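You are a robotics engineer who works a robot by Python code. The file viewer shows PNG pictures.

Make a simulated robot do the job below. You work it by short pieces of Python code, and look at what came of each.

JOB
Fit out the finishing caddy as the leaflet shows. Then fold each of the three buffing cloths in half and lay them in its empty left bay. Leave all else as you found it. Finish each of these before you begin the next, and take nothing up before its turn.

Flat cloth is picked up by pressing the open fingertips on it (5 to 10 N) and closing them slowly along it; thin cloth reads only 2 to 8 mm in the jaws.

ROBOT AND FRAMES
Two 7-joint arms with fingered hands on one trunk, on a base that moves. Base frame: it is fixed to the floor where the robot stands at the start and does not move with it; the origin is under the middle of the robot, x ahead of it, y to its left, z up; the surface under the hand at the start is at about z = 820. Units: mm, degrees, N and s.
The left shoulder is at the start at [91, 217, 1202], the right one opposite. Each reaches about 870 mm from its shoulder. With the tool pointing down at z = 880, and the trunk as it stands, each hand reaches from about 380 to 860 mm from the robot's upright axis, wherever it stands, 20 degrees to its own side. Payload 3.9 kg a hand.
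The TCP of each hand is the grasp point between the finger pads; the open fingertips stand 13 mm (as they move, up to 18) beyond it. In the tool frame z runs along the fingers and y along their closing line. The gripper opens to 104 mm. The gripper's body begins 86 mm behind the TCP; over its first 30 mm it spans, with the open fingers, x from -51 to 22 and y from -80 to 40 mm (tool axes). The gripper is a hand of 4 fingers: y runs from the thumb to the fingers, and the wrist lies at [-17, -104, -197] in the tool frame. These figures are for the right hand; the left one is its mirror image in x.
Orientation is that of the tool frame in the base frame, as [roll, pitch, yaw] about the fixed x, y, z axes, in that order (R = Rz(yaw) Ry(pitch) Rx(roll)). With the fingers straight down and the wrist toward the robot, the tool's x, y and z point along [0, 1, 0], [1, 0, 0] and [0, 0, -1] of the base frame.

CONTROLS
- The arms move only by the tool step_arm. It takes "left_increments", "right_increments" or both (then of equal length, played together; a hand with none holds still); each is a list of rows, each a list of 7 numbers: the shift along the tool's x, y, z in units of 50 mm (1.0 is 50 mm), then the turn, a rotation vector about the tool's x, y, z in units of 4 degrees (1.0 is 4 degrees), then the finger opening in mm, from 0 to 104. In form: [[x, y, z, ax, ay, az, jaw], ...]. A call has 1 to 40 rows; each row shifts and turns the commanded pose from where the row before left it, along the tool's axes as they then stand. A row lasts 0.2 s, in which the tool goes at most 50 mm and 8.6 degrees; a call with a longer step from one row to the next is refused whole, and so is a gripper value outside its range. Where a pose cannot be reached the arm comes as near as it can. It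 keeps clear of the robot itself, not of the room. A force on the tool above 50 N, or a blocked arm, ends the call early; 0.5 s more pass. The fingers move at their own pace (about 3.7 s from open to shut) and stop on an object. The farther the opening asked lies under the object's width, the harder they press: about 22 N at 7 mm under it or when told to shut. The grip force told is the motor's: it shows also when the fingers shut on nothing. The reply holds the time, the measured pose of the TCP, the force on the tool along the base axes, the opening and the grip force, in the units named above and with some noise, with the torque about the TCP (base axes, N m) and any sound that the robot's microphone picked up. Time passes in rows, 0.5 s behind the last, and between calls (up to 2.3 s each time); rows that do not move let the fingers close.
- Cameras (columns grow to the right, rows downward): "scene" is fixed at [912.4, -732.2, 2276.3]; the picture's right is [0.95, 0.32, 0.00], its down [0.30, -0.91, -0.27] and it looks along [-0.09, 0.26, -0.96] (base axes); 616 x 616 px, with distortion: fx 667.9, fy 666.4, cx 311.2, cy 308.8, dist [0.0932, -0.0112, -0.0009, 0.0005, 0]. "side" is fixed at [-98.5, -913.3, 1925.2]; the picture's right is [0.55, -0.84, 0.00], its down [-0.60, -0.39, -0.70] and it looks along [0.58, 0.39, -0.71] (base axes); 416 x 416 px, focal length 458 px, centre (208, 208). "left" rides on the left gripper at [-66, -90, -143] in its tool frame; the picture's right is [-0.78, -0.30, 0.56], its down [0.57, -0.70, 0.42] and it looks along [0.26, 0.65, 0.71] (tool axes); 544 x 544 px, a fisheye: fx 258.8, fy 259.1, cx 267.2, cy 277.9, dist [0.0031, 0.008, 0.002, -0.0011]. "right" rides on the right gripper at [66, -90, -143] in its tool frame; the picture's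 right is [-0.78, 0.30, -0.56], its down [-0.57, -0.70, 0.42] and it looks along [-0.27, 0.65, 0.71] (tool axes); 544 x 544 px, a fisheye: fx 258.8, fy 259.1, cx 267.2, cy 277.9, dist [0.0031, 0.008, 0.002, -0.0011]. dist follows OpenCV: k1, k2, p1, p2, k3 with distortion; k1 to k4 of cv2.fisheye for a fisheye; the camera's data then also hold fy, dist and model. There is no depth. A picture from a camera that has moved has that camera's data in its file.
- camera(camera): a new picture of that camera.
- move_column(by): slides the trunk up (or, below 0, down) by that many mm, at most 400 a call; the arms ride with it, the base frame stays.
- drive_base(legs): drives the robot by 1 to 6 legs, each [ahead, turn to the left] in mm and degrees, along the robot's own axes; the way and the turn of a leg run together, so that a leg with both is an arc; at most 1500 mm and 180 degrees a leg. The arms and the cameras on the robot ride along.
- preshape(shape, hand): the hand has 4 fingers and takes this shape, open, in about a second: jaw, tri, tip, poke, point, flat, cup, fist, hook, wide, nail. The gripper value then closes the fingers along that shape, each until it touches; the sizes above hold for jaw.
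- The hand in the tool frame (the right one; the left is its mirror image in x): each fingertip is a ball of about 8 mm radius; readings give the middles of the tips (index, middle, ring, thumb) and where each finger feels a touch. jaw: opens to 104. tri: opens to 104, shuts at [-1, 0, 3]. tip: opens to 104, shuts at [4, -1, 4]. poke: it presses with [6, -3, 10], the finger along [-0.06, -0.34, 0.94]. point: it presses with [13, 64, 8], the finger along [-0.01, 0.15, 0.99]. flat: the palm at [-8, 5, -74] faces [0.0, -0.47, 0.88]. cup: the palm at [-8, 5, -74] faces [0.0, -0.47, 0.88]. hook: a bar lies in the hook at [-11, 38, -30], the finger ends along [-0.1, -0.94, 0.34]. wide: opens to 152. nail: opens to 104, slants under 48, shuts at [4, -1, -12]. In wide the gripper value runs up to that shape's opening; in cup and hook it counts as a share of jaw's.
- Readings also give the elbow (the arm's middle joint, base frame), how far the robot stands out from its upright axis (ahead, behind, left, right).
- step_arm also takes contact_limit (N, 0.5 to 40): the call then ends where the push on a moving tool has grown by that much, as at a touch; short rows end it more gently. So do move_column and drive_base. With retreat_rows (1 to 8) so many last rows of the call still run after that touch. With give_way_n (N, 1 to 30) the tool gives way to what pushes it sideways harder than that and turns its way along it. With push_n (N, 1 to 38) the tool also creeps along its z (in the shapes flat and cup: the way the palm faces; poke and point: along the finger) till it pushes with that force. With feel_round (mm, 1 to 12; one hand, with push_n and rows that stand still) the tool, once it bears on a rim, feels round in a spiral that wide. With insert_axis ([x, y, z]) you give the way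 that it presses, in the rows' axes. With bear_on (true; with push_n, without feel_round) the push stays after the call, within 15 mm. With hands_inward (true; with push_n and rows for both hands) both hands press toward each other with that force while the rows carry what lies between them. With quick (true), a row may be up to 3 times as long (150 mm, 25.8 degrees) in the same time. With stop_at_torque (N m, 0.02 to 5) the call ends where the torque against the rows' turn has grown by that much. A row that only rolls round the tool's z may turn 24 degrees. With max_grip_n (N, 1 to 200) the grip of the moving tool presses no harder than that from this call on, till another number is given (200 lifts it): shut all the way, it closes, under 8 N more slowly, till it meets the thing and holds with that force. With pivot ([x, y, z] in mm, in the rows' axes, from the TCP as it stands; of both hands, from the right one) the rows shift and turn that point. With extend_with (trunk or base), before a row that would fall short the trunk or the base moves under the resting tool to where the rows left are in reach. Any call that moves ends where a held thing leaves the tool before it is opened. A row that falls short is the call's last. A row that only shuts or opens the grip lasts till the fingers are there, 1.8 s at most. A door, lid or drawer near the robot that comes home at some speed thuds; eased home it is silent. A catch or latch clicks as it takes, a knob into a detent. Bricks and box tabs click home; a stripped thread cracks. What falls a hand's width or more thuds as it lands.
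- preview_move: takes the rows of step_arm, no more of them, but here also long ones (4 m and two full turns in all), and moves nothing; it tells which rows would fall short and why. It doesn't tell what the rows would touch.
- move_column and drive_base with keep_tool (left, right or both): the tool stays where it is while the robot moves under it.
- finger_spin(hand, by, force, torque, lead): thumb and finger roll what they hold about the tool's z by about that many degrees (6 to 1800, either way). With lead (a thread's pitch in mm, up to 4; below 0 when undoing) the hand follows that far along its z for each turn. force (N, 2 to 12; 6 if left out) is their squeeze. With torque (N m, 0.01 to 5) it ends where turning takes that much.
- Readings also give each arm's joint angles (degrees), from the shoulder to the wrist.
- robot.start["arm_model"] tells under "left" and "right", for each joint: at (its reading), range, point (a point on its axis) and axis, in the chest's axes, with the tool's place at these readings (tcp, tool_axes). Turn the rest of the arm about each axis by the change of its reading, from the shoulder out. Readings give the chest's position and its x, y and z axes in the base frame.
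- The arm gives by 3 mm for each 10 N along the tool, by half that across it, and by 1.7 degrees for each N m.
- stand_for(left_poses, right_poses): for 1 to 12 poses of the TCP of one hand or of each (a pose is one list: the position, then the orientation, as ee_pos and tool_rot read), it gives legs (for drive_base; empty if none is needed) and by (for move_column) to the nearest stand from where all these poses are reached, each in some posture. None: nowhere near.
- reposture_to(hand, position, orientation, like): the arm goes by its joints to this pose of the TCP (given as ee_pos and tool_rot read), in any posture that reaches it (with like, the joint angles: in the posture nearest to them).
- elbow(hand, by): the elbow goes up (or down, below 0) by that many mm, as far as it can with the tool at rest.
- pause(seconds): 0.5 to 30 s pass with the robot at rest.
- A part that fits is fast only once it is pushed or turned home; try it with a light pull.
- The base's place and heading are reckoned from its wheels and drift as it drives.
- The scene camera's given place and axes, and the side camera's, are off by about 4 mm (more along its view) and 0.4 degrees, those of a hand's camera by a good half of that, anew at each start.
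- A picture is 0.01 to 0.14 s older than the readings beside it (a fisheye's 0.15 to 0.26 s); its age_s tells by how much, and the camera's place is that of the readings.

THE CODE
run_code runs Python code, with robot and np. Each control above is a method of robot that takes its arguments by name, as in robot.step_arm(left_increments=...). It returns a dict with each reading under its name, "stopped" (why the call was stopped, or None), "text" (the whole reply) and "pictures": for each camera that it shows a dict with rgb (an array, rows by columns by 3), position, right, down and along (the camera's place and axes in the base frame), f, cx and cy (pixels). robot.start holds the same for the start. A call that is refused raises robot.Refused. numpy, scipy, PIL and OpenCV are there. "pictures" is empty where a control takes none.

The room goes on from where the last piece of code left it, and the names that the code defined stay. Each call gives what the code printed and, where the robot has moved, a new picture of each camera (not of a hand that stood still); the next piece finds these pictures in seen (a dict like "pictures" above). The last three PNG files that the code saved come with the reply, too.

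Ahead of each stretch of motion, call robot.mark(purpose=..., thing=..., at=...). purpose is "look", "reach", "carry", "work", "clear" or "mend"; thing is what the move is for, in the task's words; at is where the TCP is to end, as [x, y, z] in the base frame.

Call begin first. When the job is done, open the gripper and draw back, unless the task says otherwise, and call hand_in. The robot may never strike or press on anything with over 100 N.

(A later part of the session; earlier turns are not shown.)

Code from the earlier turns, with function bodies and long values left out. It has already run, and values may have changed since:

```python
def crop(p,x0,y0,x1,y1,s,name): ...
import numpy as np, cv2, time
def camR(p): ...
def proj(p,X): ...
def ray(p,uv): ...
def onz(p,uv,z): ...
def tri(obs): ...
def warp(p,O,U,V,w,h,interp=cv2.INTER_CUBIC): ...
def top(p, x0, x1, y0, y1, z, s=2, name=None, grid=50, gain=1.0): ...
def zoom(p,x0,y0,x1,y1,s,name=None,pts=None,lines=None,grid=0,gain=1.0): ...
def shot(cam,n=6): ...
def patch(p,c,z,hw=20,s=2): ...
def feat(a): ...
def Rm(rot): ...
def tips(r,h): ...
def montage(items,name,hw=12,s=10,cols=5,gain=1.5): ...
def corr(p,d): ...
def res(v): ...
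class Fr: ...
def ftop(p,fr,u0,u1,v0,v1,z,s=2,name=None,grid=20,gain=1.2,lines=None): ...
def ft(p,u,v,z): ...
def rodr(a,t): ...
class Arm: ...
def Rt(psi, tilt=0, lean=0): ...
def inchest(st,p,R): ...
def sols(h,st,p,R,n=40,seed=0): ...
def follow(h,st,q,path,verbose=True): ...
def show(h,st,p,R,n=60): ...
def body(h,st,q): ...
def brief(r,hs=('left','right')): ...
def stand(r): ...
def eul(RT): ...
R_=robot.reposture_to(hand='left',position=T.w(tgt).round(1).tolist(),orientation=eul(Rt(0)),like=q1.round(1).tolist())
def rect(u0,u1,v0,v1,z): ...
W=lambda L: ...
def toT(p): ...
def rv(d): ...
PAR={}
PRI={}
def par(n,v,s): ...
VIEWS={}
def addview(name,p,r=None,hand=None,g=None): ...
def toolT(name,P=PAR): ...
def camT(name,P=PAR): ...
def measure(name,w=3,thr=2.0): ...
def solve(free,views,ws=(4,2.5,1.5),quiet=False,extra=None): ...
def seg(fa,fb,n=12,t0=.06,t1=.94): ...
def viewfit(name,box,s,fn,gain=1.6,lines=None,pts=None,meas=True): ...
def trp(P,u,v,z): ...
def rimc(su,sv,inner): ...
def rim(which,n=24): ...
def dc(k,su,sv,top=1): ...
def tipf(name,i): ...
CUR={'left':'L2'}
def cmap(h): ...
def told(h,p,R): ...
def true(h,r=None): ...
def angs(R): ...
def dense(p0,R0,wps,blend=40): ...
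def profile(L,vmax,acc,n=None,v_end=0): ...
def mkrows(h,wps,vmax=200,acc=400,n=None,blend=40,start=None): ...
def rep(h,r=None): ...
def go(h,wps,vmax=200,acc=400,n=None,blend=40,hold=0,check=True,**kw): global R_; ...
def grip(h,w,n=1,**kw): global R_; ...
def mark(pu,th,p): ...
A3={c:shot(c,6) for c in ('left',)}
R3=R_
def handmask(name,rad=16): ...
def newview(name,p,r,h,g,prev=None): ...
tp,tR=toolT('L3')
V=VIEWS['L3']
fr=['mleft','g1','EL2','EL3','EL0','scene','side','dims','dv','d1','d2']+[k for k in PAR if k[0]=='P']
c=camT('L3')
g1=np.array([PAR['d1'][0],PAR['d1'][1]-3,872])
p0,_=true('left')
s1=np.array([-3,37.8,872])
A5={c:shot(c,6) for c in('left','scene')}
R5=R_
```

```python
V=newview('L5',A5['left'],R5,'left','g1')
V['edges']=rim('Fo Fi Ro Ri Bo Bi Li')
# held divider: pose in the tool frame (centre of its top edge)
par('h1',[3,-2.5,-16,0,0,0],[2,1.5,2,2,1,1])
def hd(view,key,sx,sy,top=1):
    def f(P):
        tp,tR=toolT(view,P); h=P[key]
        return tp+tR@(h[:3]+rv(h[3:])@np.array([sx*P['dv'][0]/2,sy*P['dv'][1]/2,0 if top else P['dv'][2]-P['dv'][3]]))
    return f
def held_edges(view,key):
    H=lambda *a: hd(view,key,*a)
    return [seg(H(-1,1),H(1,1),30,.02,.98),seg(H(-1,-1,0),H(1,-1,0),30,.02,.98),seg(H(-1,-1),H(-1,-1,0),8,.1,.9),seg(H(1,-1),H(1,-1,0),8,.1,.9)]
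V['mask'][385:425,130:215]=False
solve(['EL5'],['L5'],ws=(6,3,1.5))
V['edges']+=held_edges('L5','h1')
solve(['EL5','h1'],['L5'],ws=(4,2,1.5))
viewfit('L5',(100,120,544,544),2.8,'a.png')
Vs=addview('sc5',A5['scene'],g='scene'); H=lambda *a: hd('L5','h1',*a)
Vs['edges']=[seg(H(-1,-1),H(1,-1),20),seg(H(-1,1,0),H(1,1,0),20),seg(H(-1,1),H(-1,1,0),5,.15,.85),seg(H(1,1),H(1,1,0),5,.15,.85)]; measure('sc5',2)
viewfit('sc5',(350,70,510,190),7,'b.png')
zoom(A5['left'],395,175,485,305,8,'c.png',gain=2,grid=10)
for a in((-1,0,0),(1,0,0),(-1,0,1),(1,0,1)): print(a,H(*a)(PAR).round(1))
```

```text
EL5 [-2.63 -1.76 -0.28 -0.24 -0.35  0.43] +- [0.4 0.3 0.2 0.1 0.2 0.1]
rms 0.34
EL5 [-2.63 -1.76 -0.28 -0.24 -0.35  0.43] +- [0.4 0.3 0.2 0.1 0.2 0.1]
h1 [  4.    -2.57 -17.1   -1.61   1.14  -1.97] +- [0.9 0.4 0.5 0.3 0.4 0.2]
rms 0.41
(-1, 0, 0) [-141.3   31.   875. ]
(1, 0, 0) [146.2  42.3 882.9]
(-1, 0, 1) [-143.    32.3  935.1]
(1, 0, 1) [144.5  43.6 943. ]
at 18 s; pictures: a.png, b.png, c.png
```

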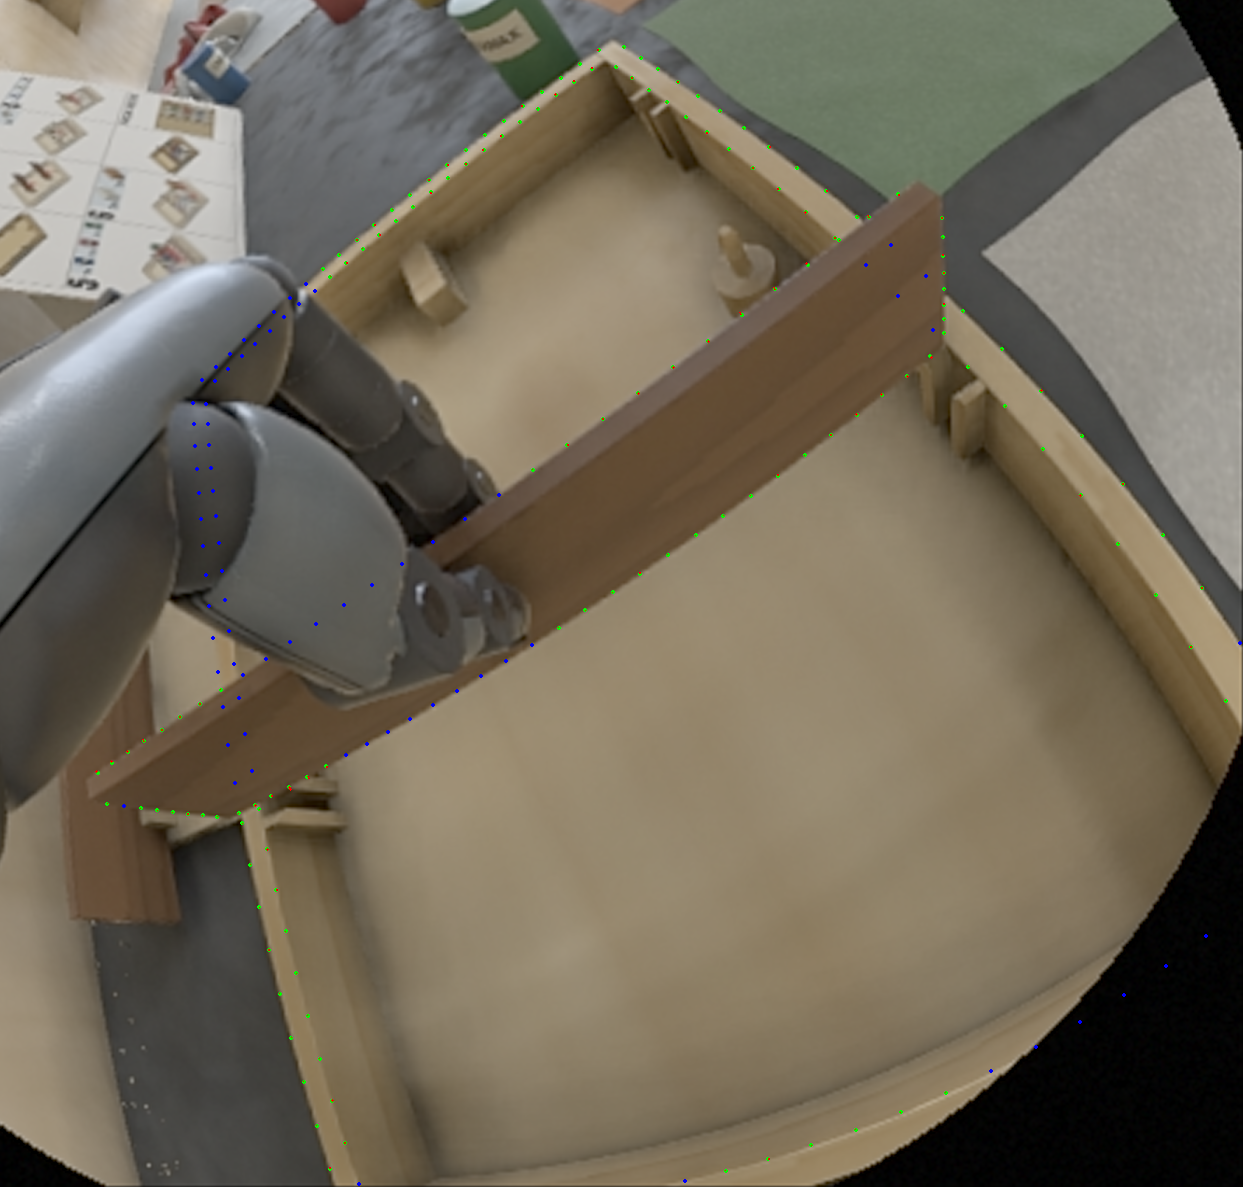

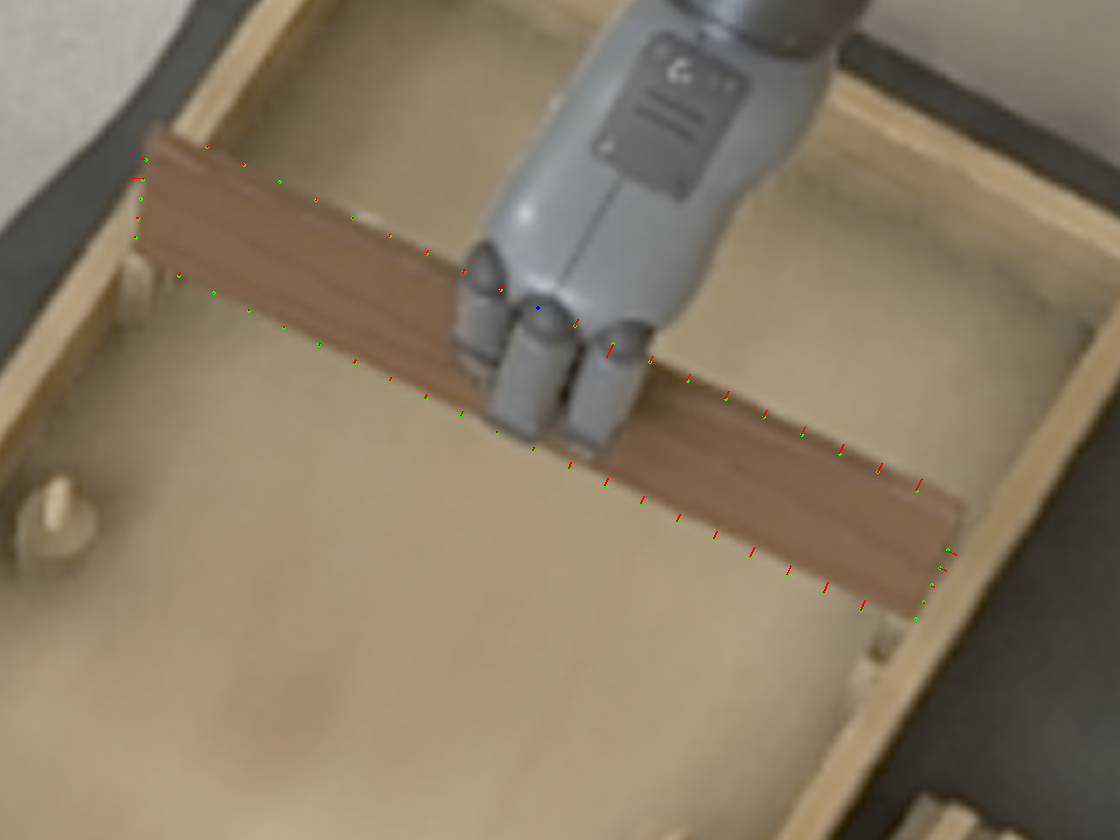

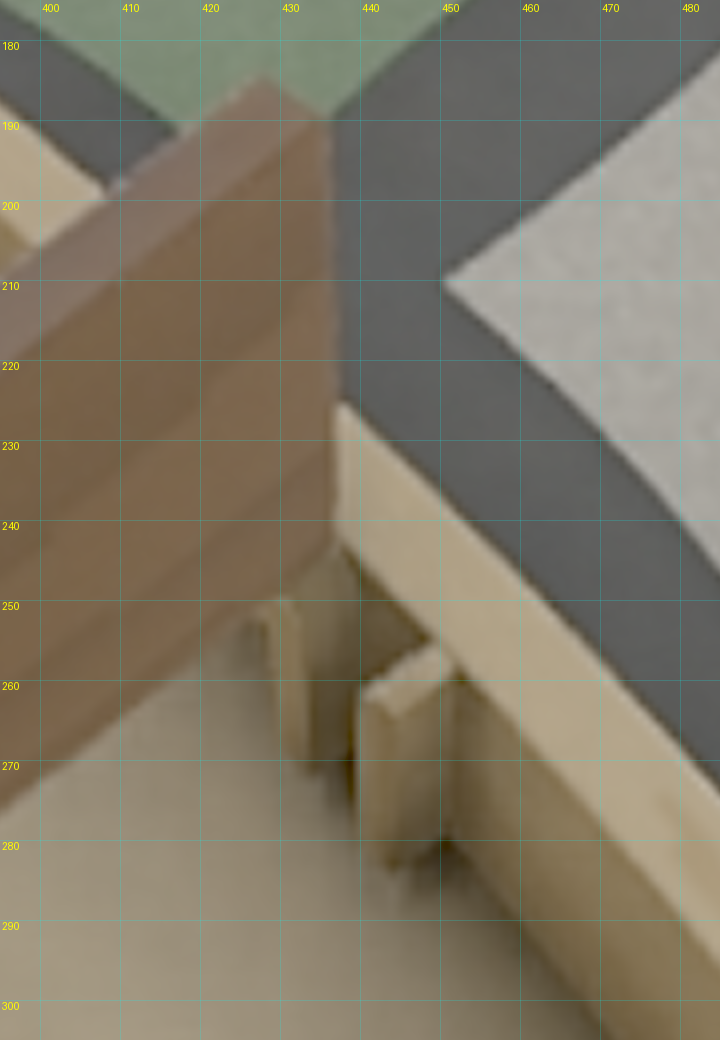

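```python
A5['side']=shot('side',6)
Vd=addview('sd5',A5['side'],g='side'); Vd['edges']=[seg(H(-1,-1),H(1,-1),20),seg(H(-1,1,0),H(1,1,0),20),seg(H(-1,-1),H(-1,-1,0),5,.15,.85),seg(H(1,1),H(1,1,0),5,.15,.85)]
PRI['h1']=(PRI['h1'][0],np.array([3,1.5,3,4,3,3.]))
solve(['EL5','h1'],['L5','sc5','sd5'],ws=(2.5,1.5,1.5))
for a in((-1,0,0),(1,0,0),(-1,0,1),(1,0,1)): print(a,H(*a)(PAR).round(1))
c=camT('L5'); z=PAR['dims'][3]
print('rib tops front',onz(c,np.array([[440.3,261.3],[443.5,264.5],[449.3,254.7],[452.3,258],[431.5,249.5]]),z).round(1))
viewfit('sc5',(350,70,510,190),7,'b.png'); viewfit('sd5',(75,95,175,165),10,'c.png')
I=Fr((0,0),0)
ftop(camT('sc0'),I,-160,160,-175,70,z,4,'a.png',grid=10)
```

```text
EL5 [-3.04 -1.28 -0.35 -0.35 -0.53  0.49] +- [0.3 0.3 0.2 0.1 0.1 0.1]
h1 [  3.46  -3.11 -18.12  -1.67   1.64  -2.24] +- [0.4 0.2 0.3 0.2 0.2 0.1]
rms 0.47
(-1, 0, 0) [-141.5   31.   874.3]
(1, 0, 0) [145.8  44.  885.6]
(-1, 0, 1) [-143.9   32.5  934.4]
(1, 0, 1) [143.4  45.5 945.6]
rib tops front [[-135.3   46.4  867.3]
 [-135.6   50.3  867.3]
 [-145.1   46.9  867.3]
 [-145.1   50.7  867.3]
 [-136.7   33.3  867.3]]
at 18 s; pictures: b.png, c.png, a.png
```

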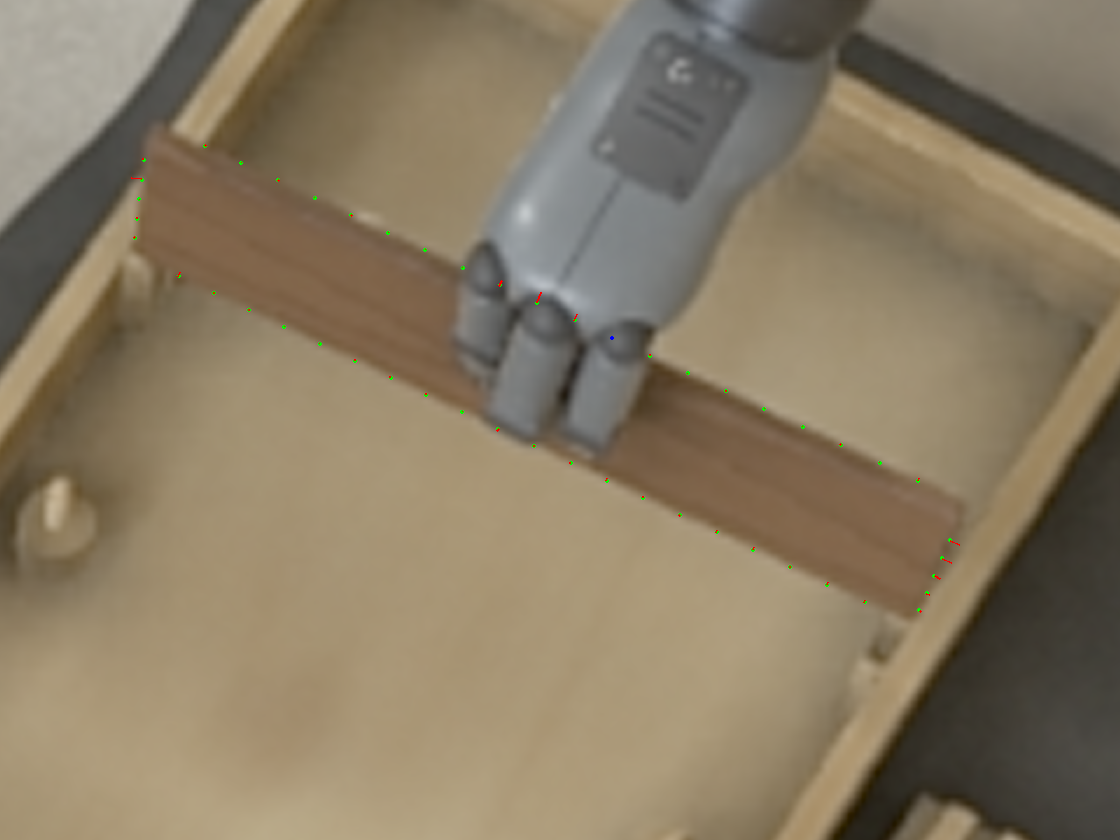

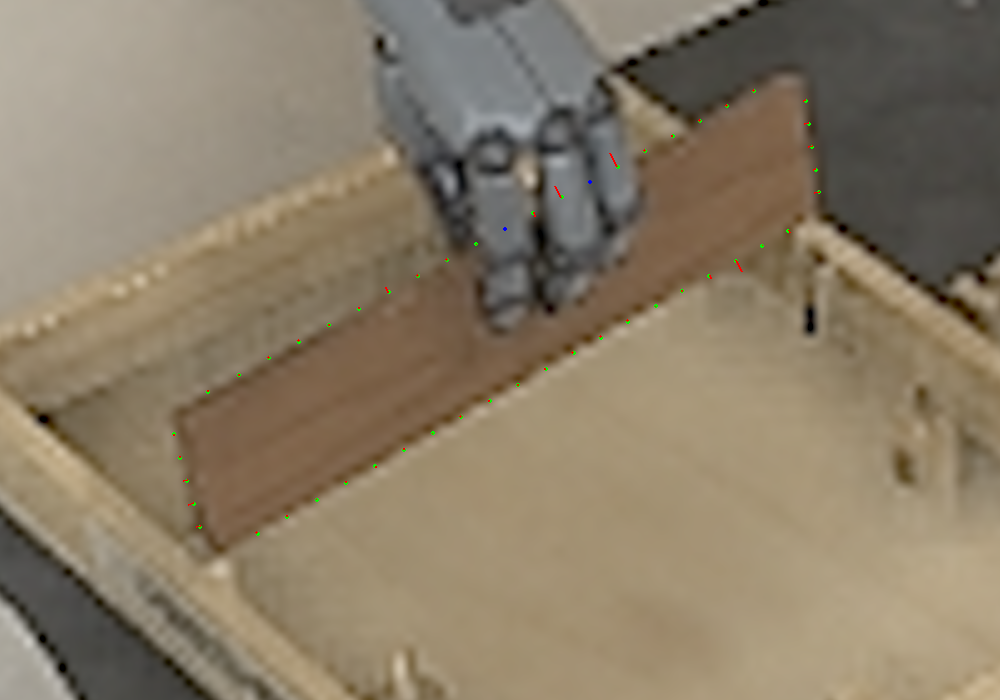

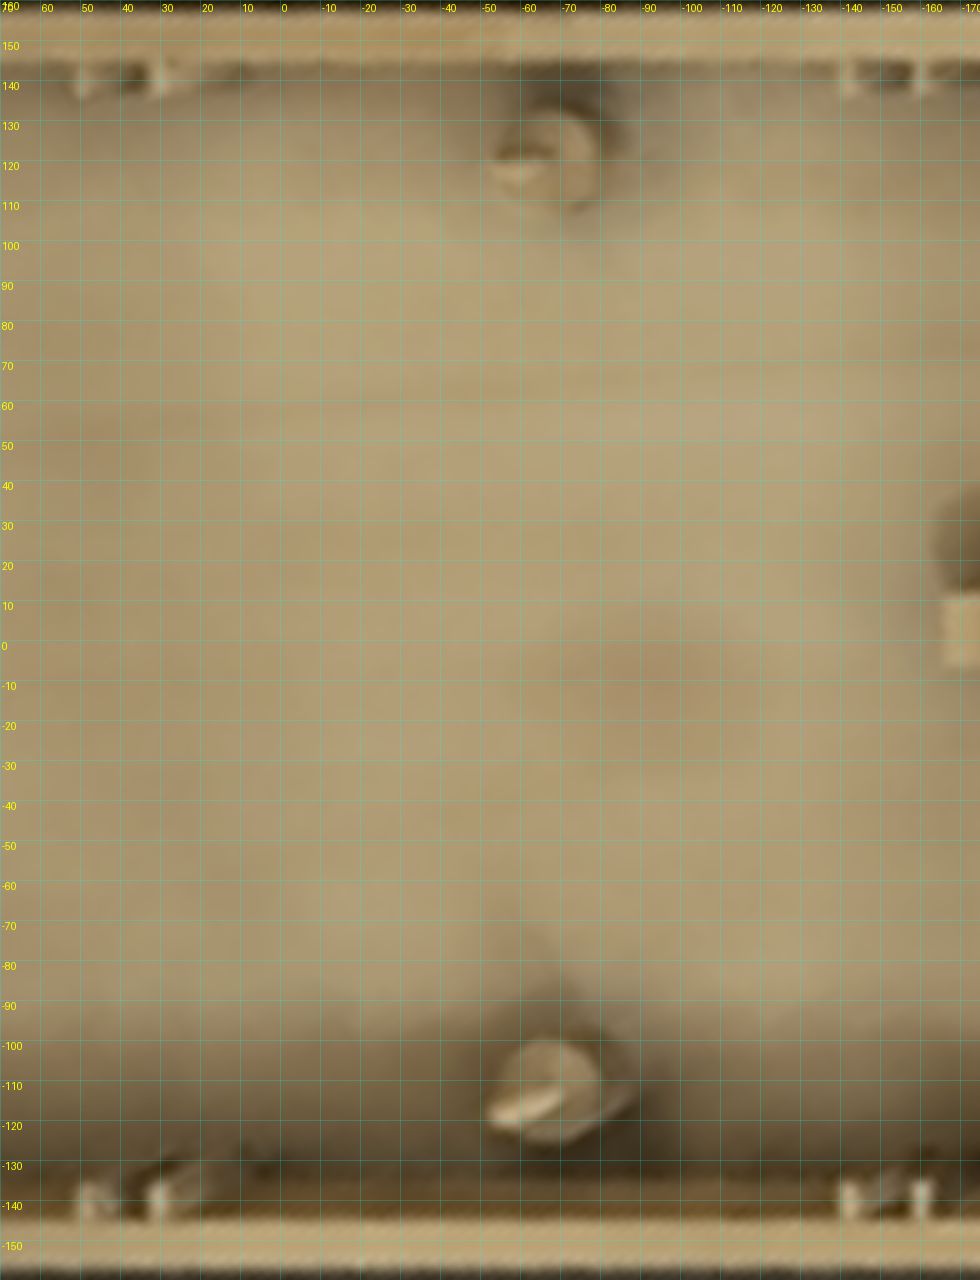

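```python
def pose_for(key,Pobj,Robj):
    h=PAR[key]; R=Robj@rv(h[3:]).T; return np.array(Pobj,float)-R@h[:3],R
CUR['left']='L5'
Hd=PAR['dv'][2]-PAR['dv'][3]
p,R=pose_for('h1',[0,39.9,871.5+Hd],Rt(-90)); print(p,angs(R))
go('left',[(p,R,0)],vmax=40,acc=100)
A6={c:shot(c,6) for c in('left','scene','side')}; R6=R_
def fit_held(n,A,r,key,prev):
    V=newview('L'+n,A['left'],r,'left','g1',prev); V['mask'][385:425,130:215]=False
    V['edges']=rim('Fo Fi Ro Ri Bo Bi')+held_edges('L'+n,key)
    H=lambda *a: hd('L'+n,key,*a)
    Vs=addview('sc'+n,A['scene'],g='scene'); Vs['edges']=[seg(H(-1,-1),H(1,-1),20),seg(H(-1,1,0),H(1,1,0),20)]
    Vd=addview('sd'+n,A['side'],g='side'); Vd['edges']=[seg(H(-1,-1),H(1,-1),20),seg(H(-1,1,0),H(1,1,0),20)]
    solve(['EL'+n,key],['L'+n],ws=(5,3),quiet=True)
    solve(['EL'+n,key],['L'+n,'sc'+n,'sd'+n],ws=(2.5,1.5))
    for a in((-1,0,0),(1,0,0),(-1,0,1),(1,0,1)): print(a,H(*a)(PAR).round(1))
    CUR['left']='L'+n
fit_held('6',A6,R6,'h1','L5')
zoom(A6['left'],395,175,485,305,8,'c.png',gain=2,grid=10); viewfit('L6',(120,360,250,450),8,'b.png',gain=2); viewfit('sc6',(350,70,510,190),7,'a.png')
```

```text
[ -4.08326346  37.46781301 913.54223003] [-92.21166468  -1.66975406   1.64056813]
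5 rows
t 18.9 left T [ -4.3  37.2 913.5] ang [-92.58  -1.85   1.67] F [-0.3  0.4 -0.4] M [-0.03 -0.06  0.04] w 0.0 gf 22.0 | stopped: None
    q [34.7, 113.9, -73.1, 75.7, 160.5, -74.5, -109.6] elbow [-265.   42. 1282.] chest z 1182.9
    >> left_touch: [[-7.1, 2.2, 4.7], [10.6, 1.1, 4.1], [29.3, 0.5, 1.5], [0.3, -6.2, 3.1]]
    >> left joints allow a turn about the tool's z of: [100.0, -100.0]
EL6 [-2.41 -0.02  0.44 -0.75 -0.32  0.89] +- [0.4 0.4 0.2 0.1 0.2 0.1]
h1 [  2.54  -2.5  -16.76  -1.39   1.7   -2.33] +- [0.5 0.3 0.4 0.2 0.2 0.1]
rms 0.44
(-1, 0, 0) [-144.7   40.1  871.7]
(1, 0, 0) [143.1  40.6 870.1]
(-1, 0, 1) [-144.3   40.1  931.9]
(1, 0, 1) [143.5  40.7 930.2]
at 19 s; pictures: scene, left, side, c.png, b.png, a.png
```

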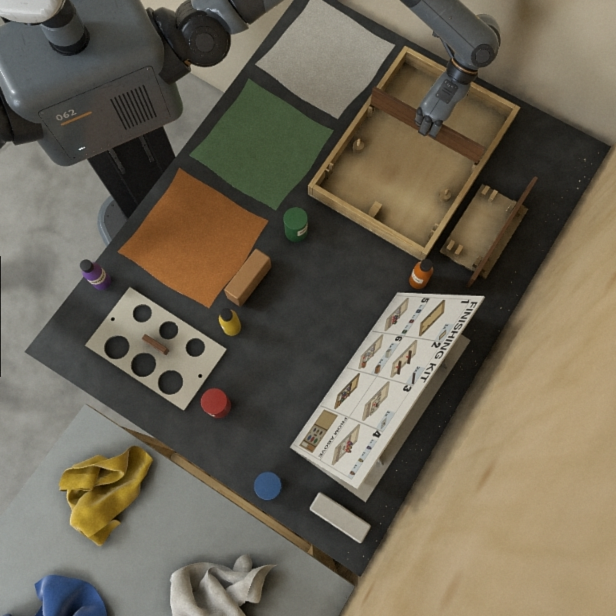

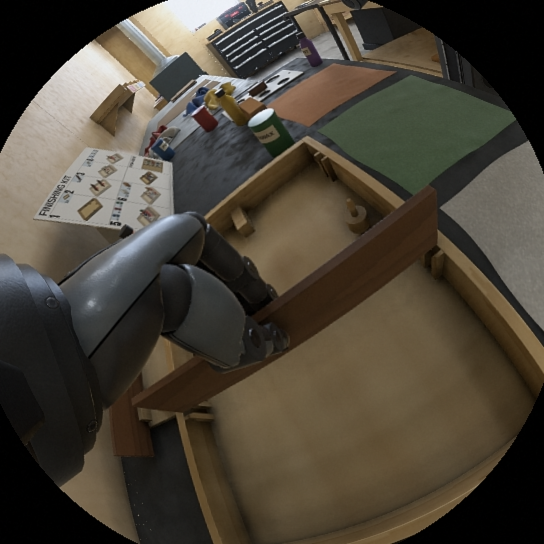

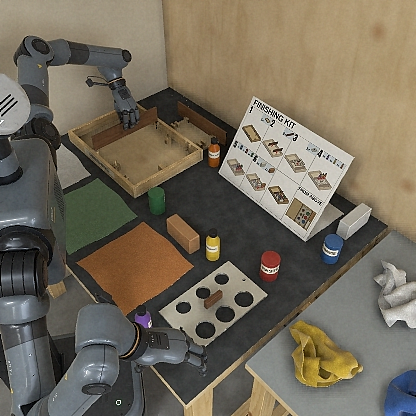

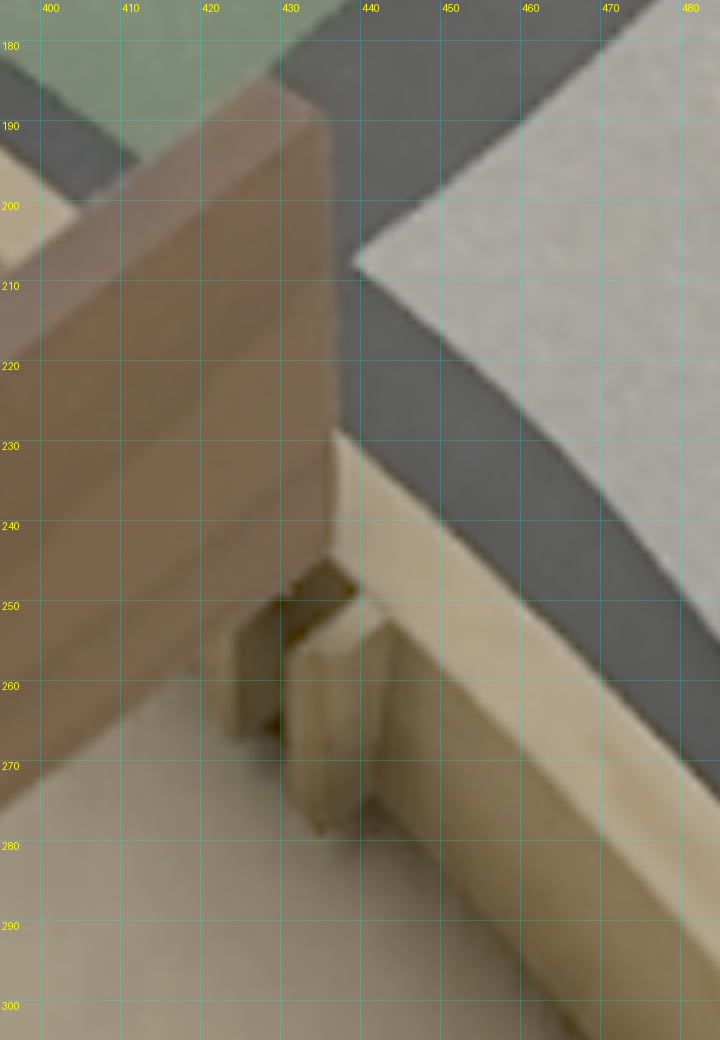

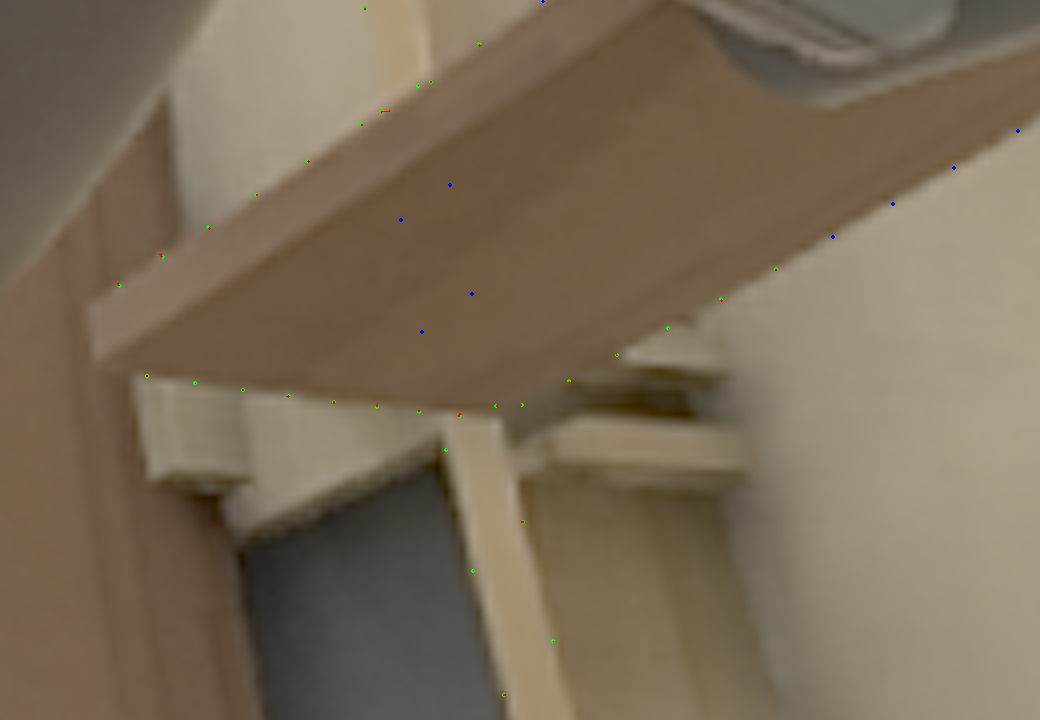

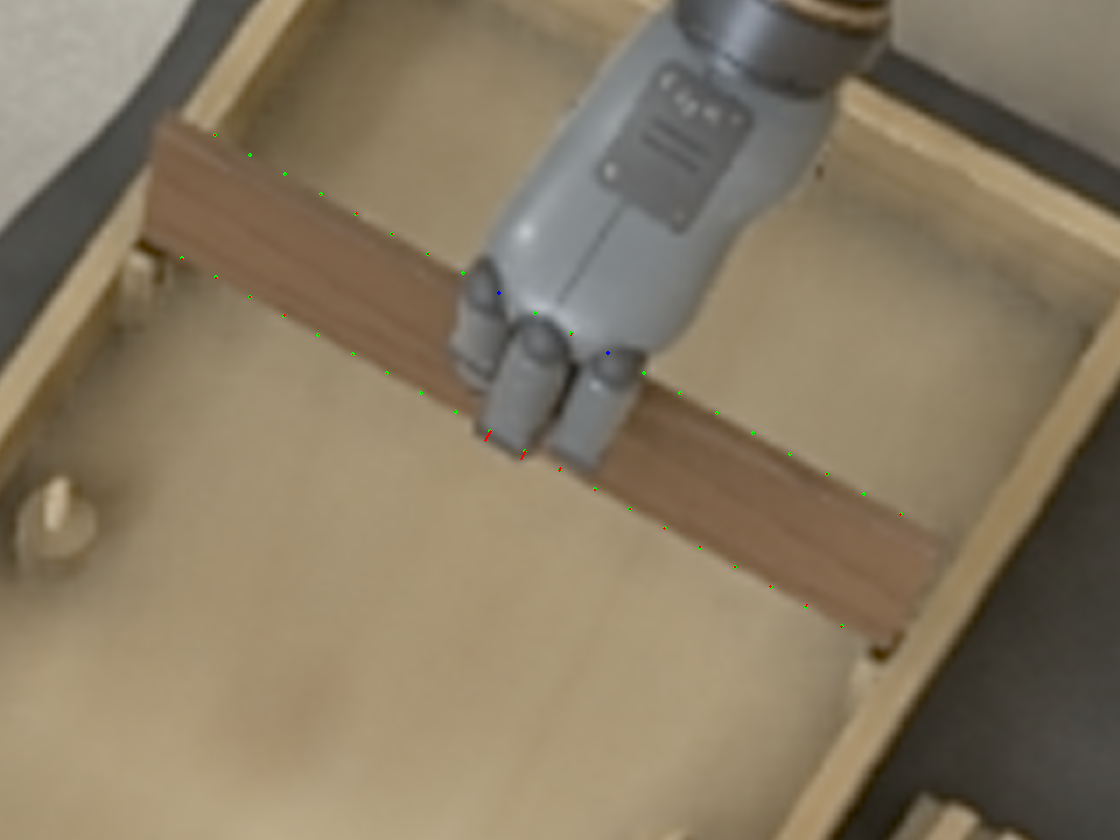

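```python
p,R=pose_for('h1',[0,39.9,868.5+Hd],Rt(-90)); 
go('left',[(p,R,0,1),(p+[0,0,-10],R,0)],vmax=25,acc=200,contact_limit=2.5)
A7=shot('left',4)
zoom(A7,395,175,485,305,8,'c.png',gain=2,grid=10); zoom(A7,120,360,250,450,8,'b.png',gain=2)
```

```text
3 rows
t 19.9 left T [ -3.4  37.9 902. ] ang [-92.29  -1.65   1.56] F [-0.2  0.4 -0.4] M [-0.02 -0.06  0.03] w 0.0 gf 21.9 | stopped: None
    q [34.2, 112.9, -73.6, 75.7, 160.6, -72.8, -110.6] elbow [-263.   42. 1277.] chest z 1182.9
    >> left_touch: [[-8.7, 2.9, 4.2], [11.3, 0.7, 4.0], [29.9, -0.2, 0.5], [0.3, -6.5, 3.1]]
    >> left joints allow a turn about the tool's z of: [100.0, -100.0]
at 20 s; pictures: scene, left, side, c.png, b.png
```

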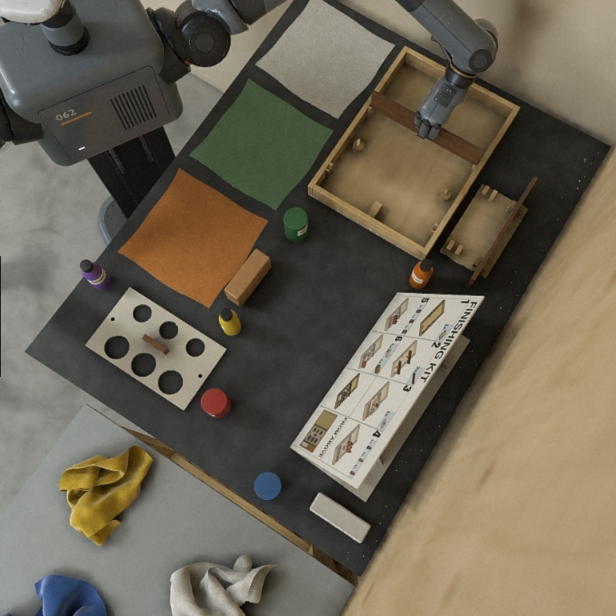

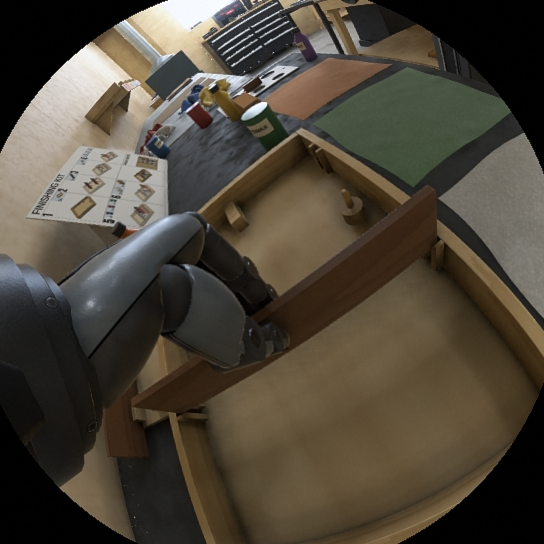

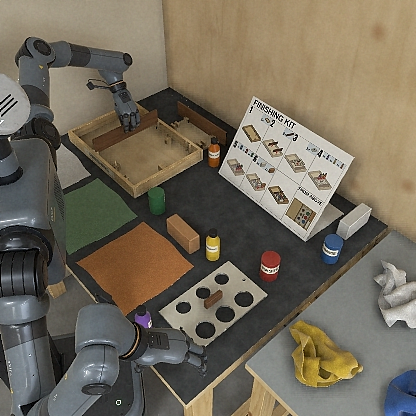

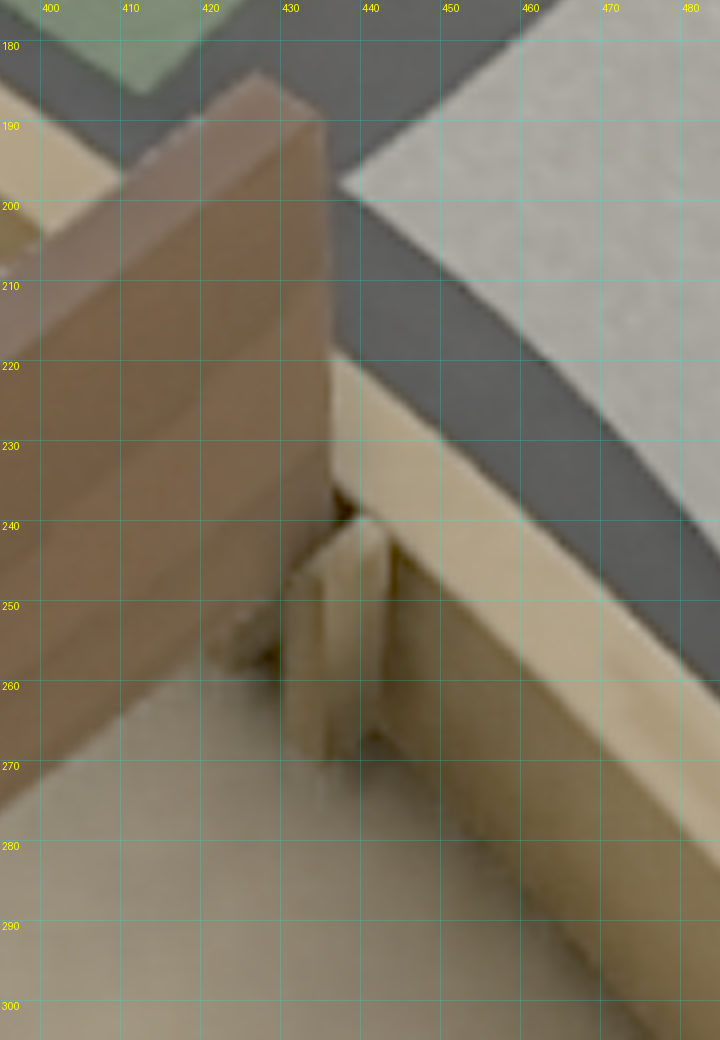

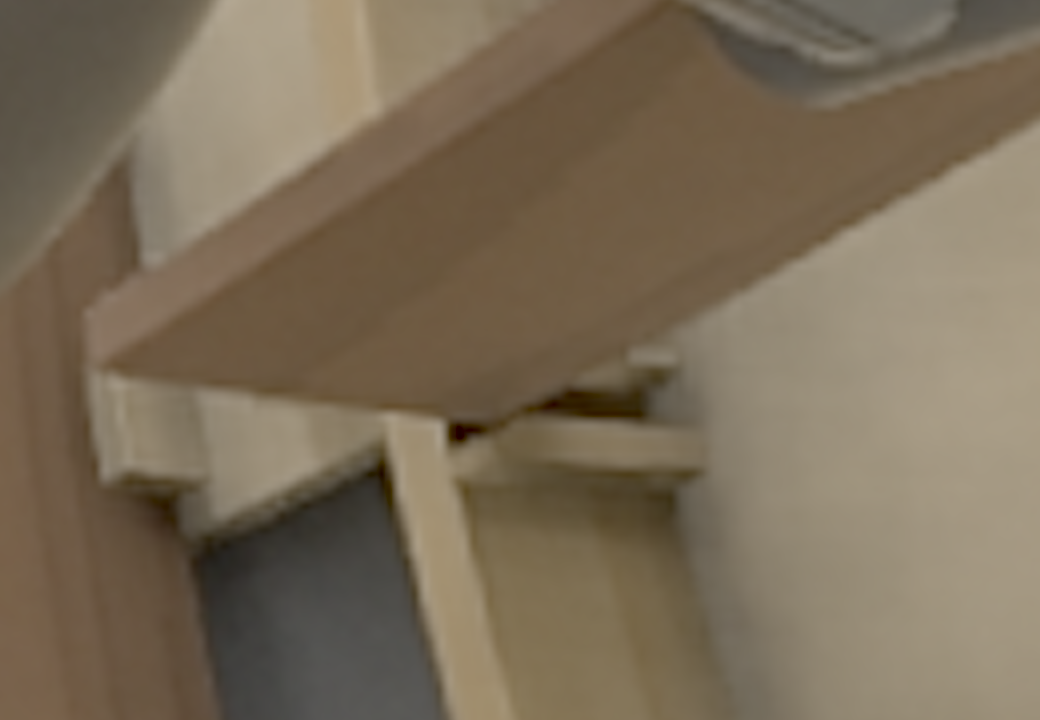

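```python
p,R=pose_for('h1',[0,39.9,824+Hd],Rt(-90)); 
go('left',[(p,R,0)],vmax=24,acc=200,contact_limit=5)
A8={c:shot(c,5) for c in('left','scene','side')}; R8=R_
fit_held('8',A8,R8,'h1','L6')
viewfit('L8',(100,120,544,544),2.8,'a.png')
```

```text
8 rows
t 22.2 left T [ -2.6  38.1 871.4] ang [-92.19  -1.75   1.06] F [-0.4  0.6 -0.6] M [-0.03 -0.08  0.08] w 0.0 gf 21.9 | stopped: stopped in row 8 (left hand): the force on the tool changed by as much as was asked; the commanded pose now lies on the row's line, as far along as the tool got
    q [32.7, 108.9, -74.5, 72.8, 161.5, -71.3, -112.9] elbow [-252.   42. 1260.] chest z 1182.8
    >> left_touch: [[-7.0, 2.6, 4.6], [11.4, 0.7, 3.7], [29.9, -0.7, 0.3], [-1.0, -6.0, 3.3]]
    >> left joints allow a turn about the tool's z of: [100.0, -70.0]
    >> stopped in row 8 (left hand): the force on the tool changed by as much as was asked; the commanded pose now lies on the row's line, as far along as the tool got
EL8 [-2.23 -0.2  -0.03 -0.33 -0.3   0.49] +- [0.3 0.5 0.2 0.1 0.1 0.1]
h1 [  2.98  -2.77 -16.89  -0.91   1.77  -2.43] +- [0.5 0.3 0.4 0.3 0.2 0.1]
rms 0.48
(-1, 0, 0) [-142.6   41.2  827.6]
(1, 0, 0) [145.2  40.3 827.7]
(-1, 0, 1) [-142.7   40.5  887.8]
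(1, 0, 1) [145.1  39.6 887.9]
at 22 s; pictures: scene, left, side, a.png
```

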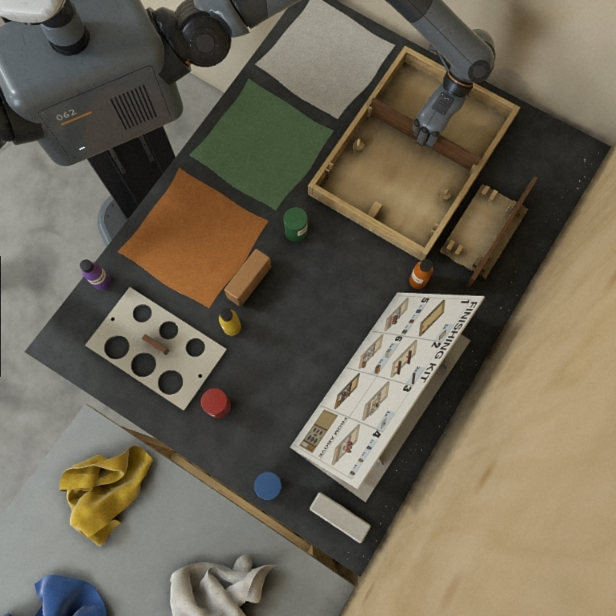

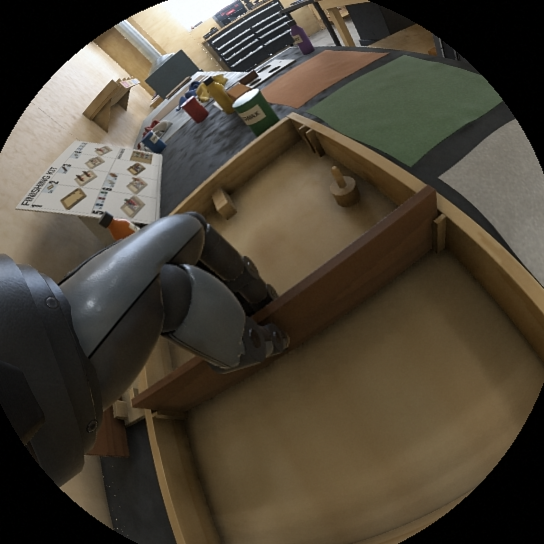

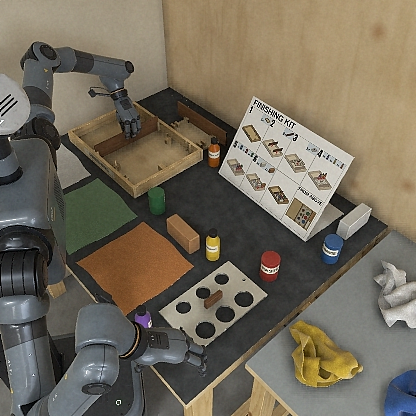

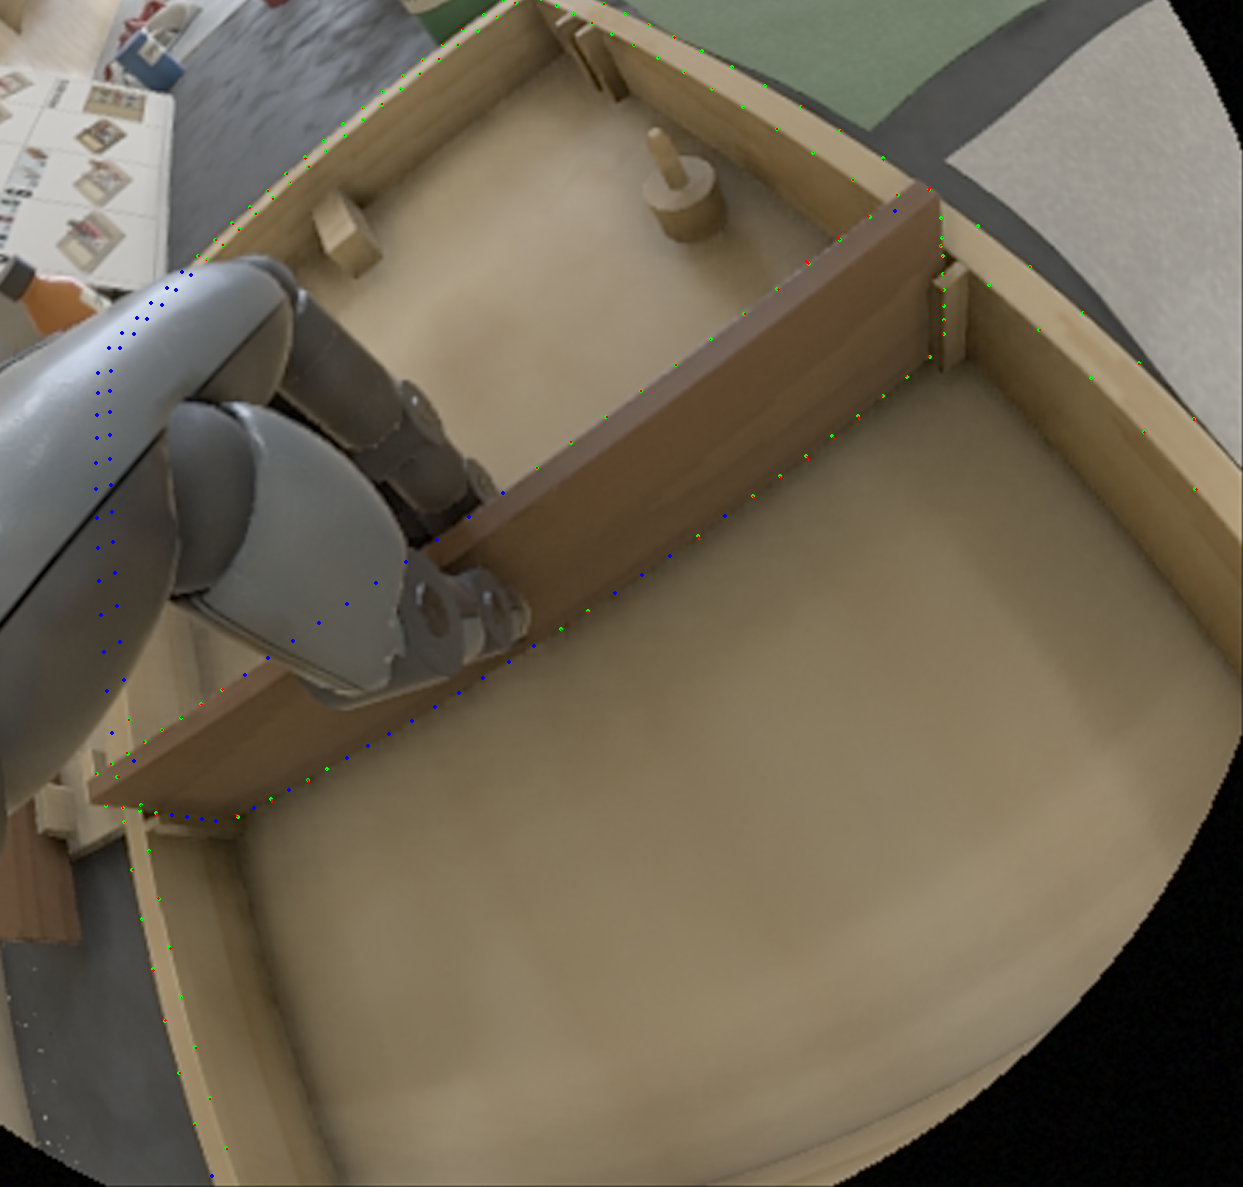

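```python
p0,R0=true('left')
mark('clear','near divider',p0+[0,0,60]); grip('left',36)
CUR['left']='L3'; p0,R0=true('left')
g2=np.array([PAR['d2'][0],PAR['d2'][1]-3,872])
mark('reach','far divider',g2)
go('left',[(p0+[0,0,75],R0,36,35),(g2+[0,0,80],Rt(-0.2),36,35),(g2+[0,0,34],Rt(-0.2),36)],vmax=230,acc=350)
A9=shot('left'); R9=R_
V=newview('L9',A9,R9,'left','g1','L3'); V['mask'][385:425,130:215]=False
V['edges']=rim('Bo Bi Ro Ri')
k='d2'; V['edges']+=[seg(dc(k,1,1),dc(k,1,-1),30,.02,.98),seg(dc(k,-1,-1),dc(k,-1,-1,0),6,.15,.85),seg(dc(k,-1,-1,0),lambda P:dc('d2',-1,-1,0)(P)+[0,36,0],4,.15,.85),seg(dc(k,-1,1),dc(k,-1,1,0),6,.15,.85),seg(dc(k,-1,1,0),lambda P:dc('d2',-1,1,0)(P)+[0,-36,0],4,.15,.85)]
solve(['EL9'],['L9'],ws=(5,3,1.5)); CUR['left']='L9'; print(true('left')[0],angs(true('left')[1]))
viewfit('L9',(110,140,544,544),2.8,'a.png')
```

```text
t 23.8 left T [ -2.9  37.5 870.6] ang [-92.58  -1.79   1.48] F [-0.1  0.2  0.3] M [-0.   -0.02  0.  ] w 35.9 gf 0.1 | stopped: None
    q [32.6, 109.0, -74.6, 73.0, 161.5, -71.1, -112.9] elbow [-252.   42. 1260.] chest z 1182.9
    >> left_mean force: [-0.02, 0.41, 0.15]
    >> right_mean force: [0.14, 0.16, -0.13]
    >> left joints allow a turn about the tool's z of: [100.0, -70.0]
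    tips [[-9.2, 26.0, 3.6], [10.6, 25.7, 3.6], [32.2, 25.8, -0.4], [0.1, -26.7, 3.5]]
19 rows
t 28.1 left T [271.5 -80.6 906.4] ang [-0.45  0.04  0.02] F [-0.1  0.2  0. ] M [-0.02 -0.03  0.01] w 36.3 gf 0.0 | stopped: None
    q [50.2, 84.8, -70.2, 66.8, 80.1, -36.8, 34.1] elbow [-172.  -19. 1190.] chest z 1182.9
    >> left joints allow a turn about the tool's z of: [30.0, -80.0]
EL9 [-2.31 -0.93  0.5  -0.2   0.12  0.62] +- [0.2 0.3 0.3 0.1 0.2 0. ]
rms 0.44
[271.600467   -82.45823981 904.60122266] [-0.33869436  0.29945864  0.01979872]
at 28 s; pictures: scene, left, side, a.png
```

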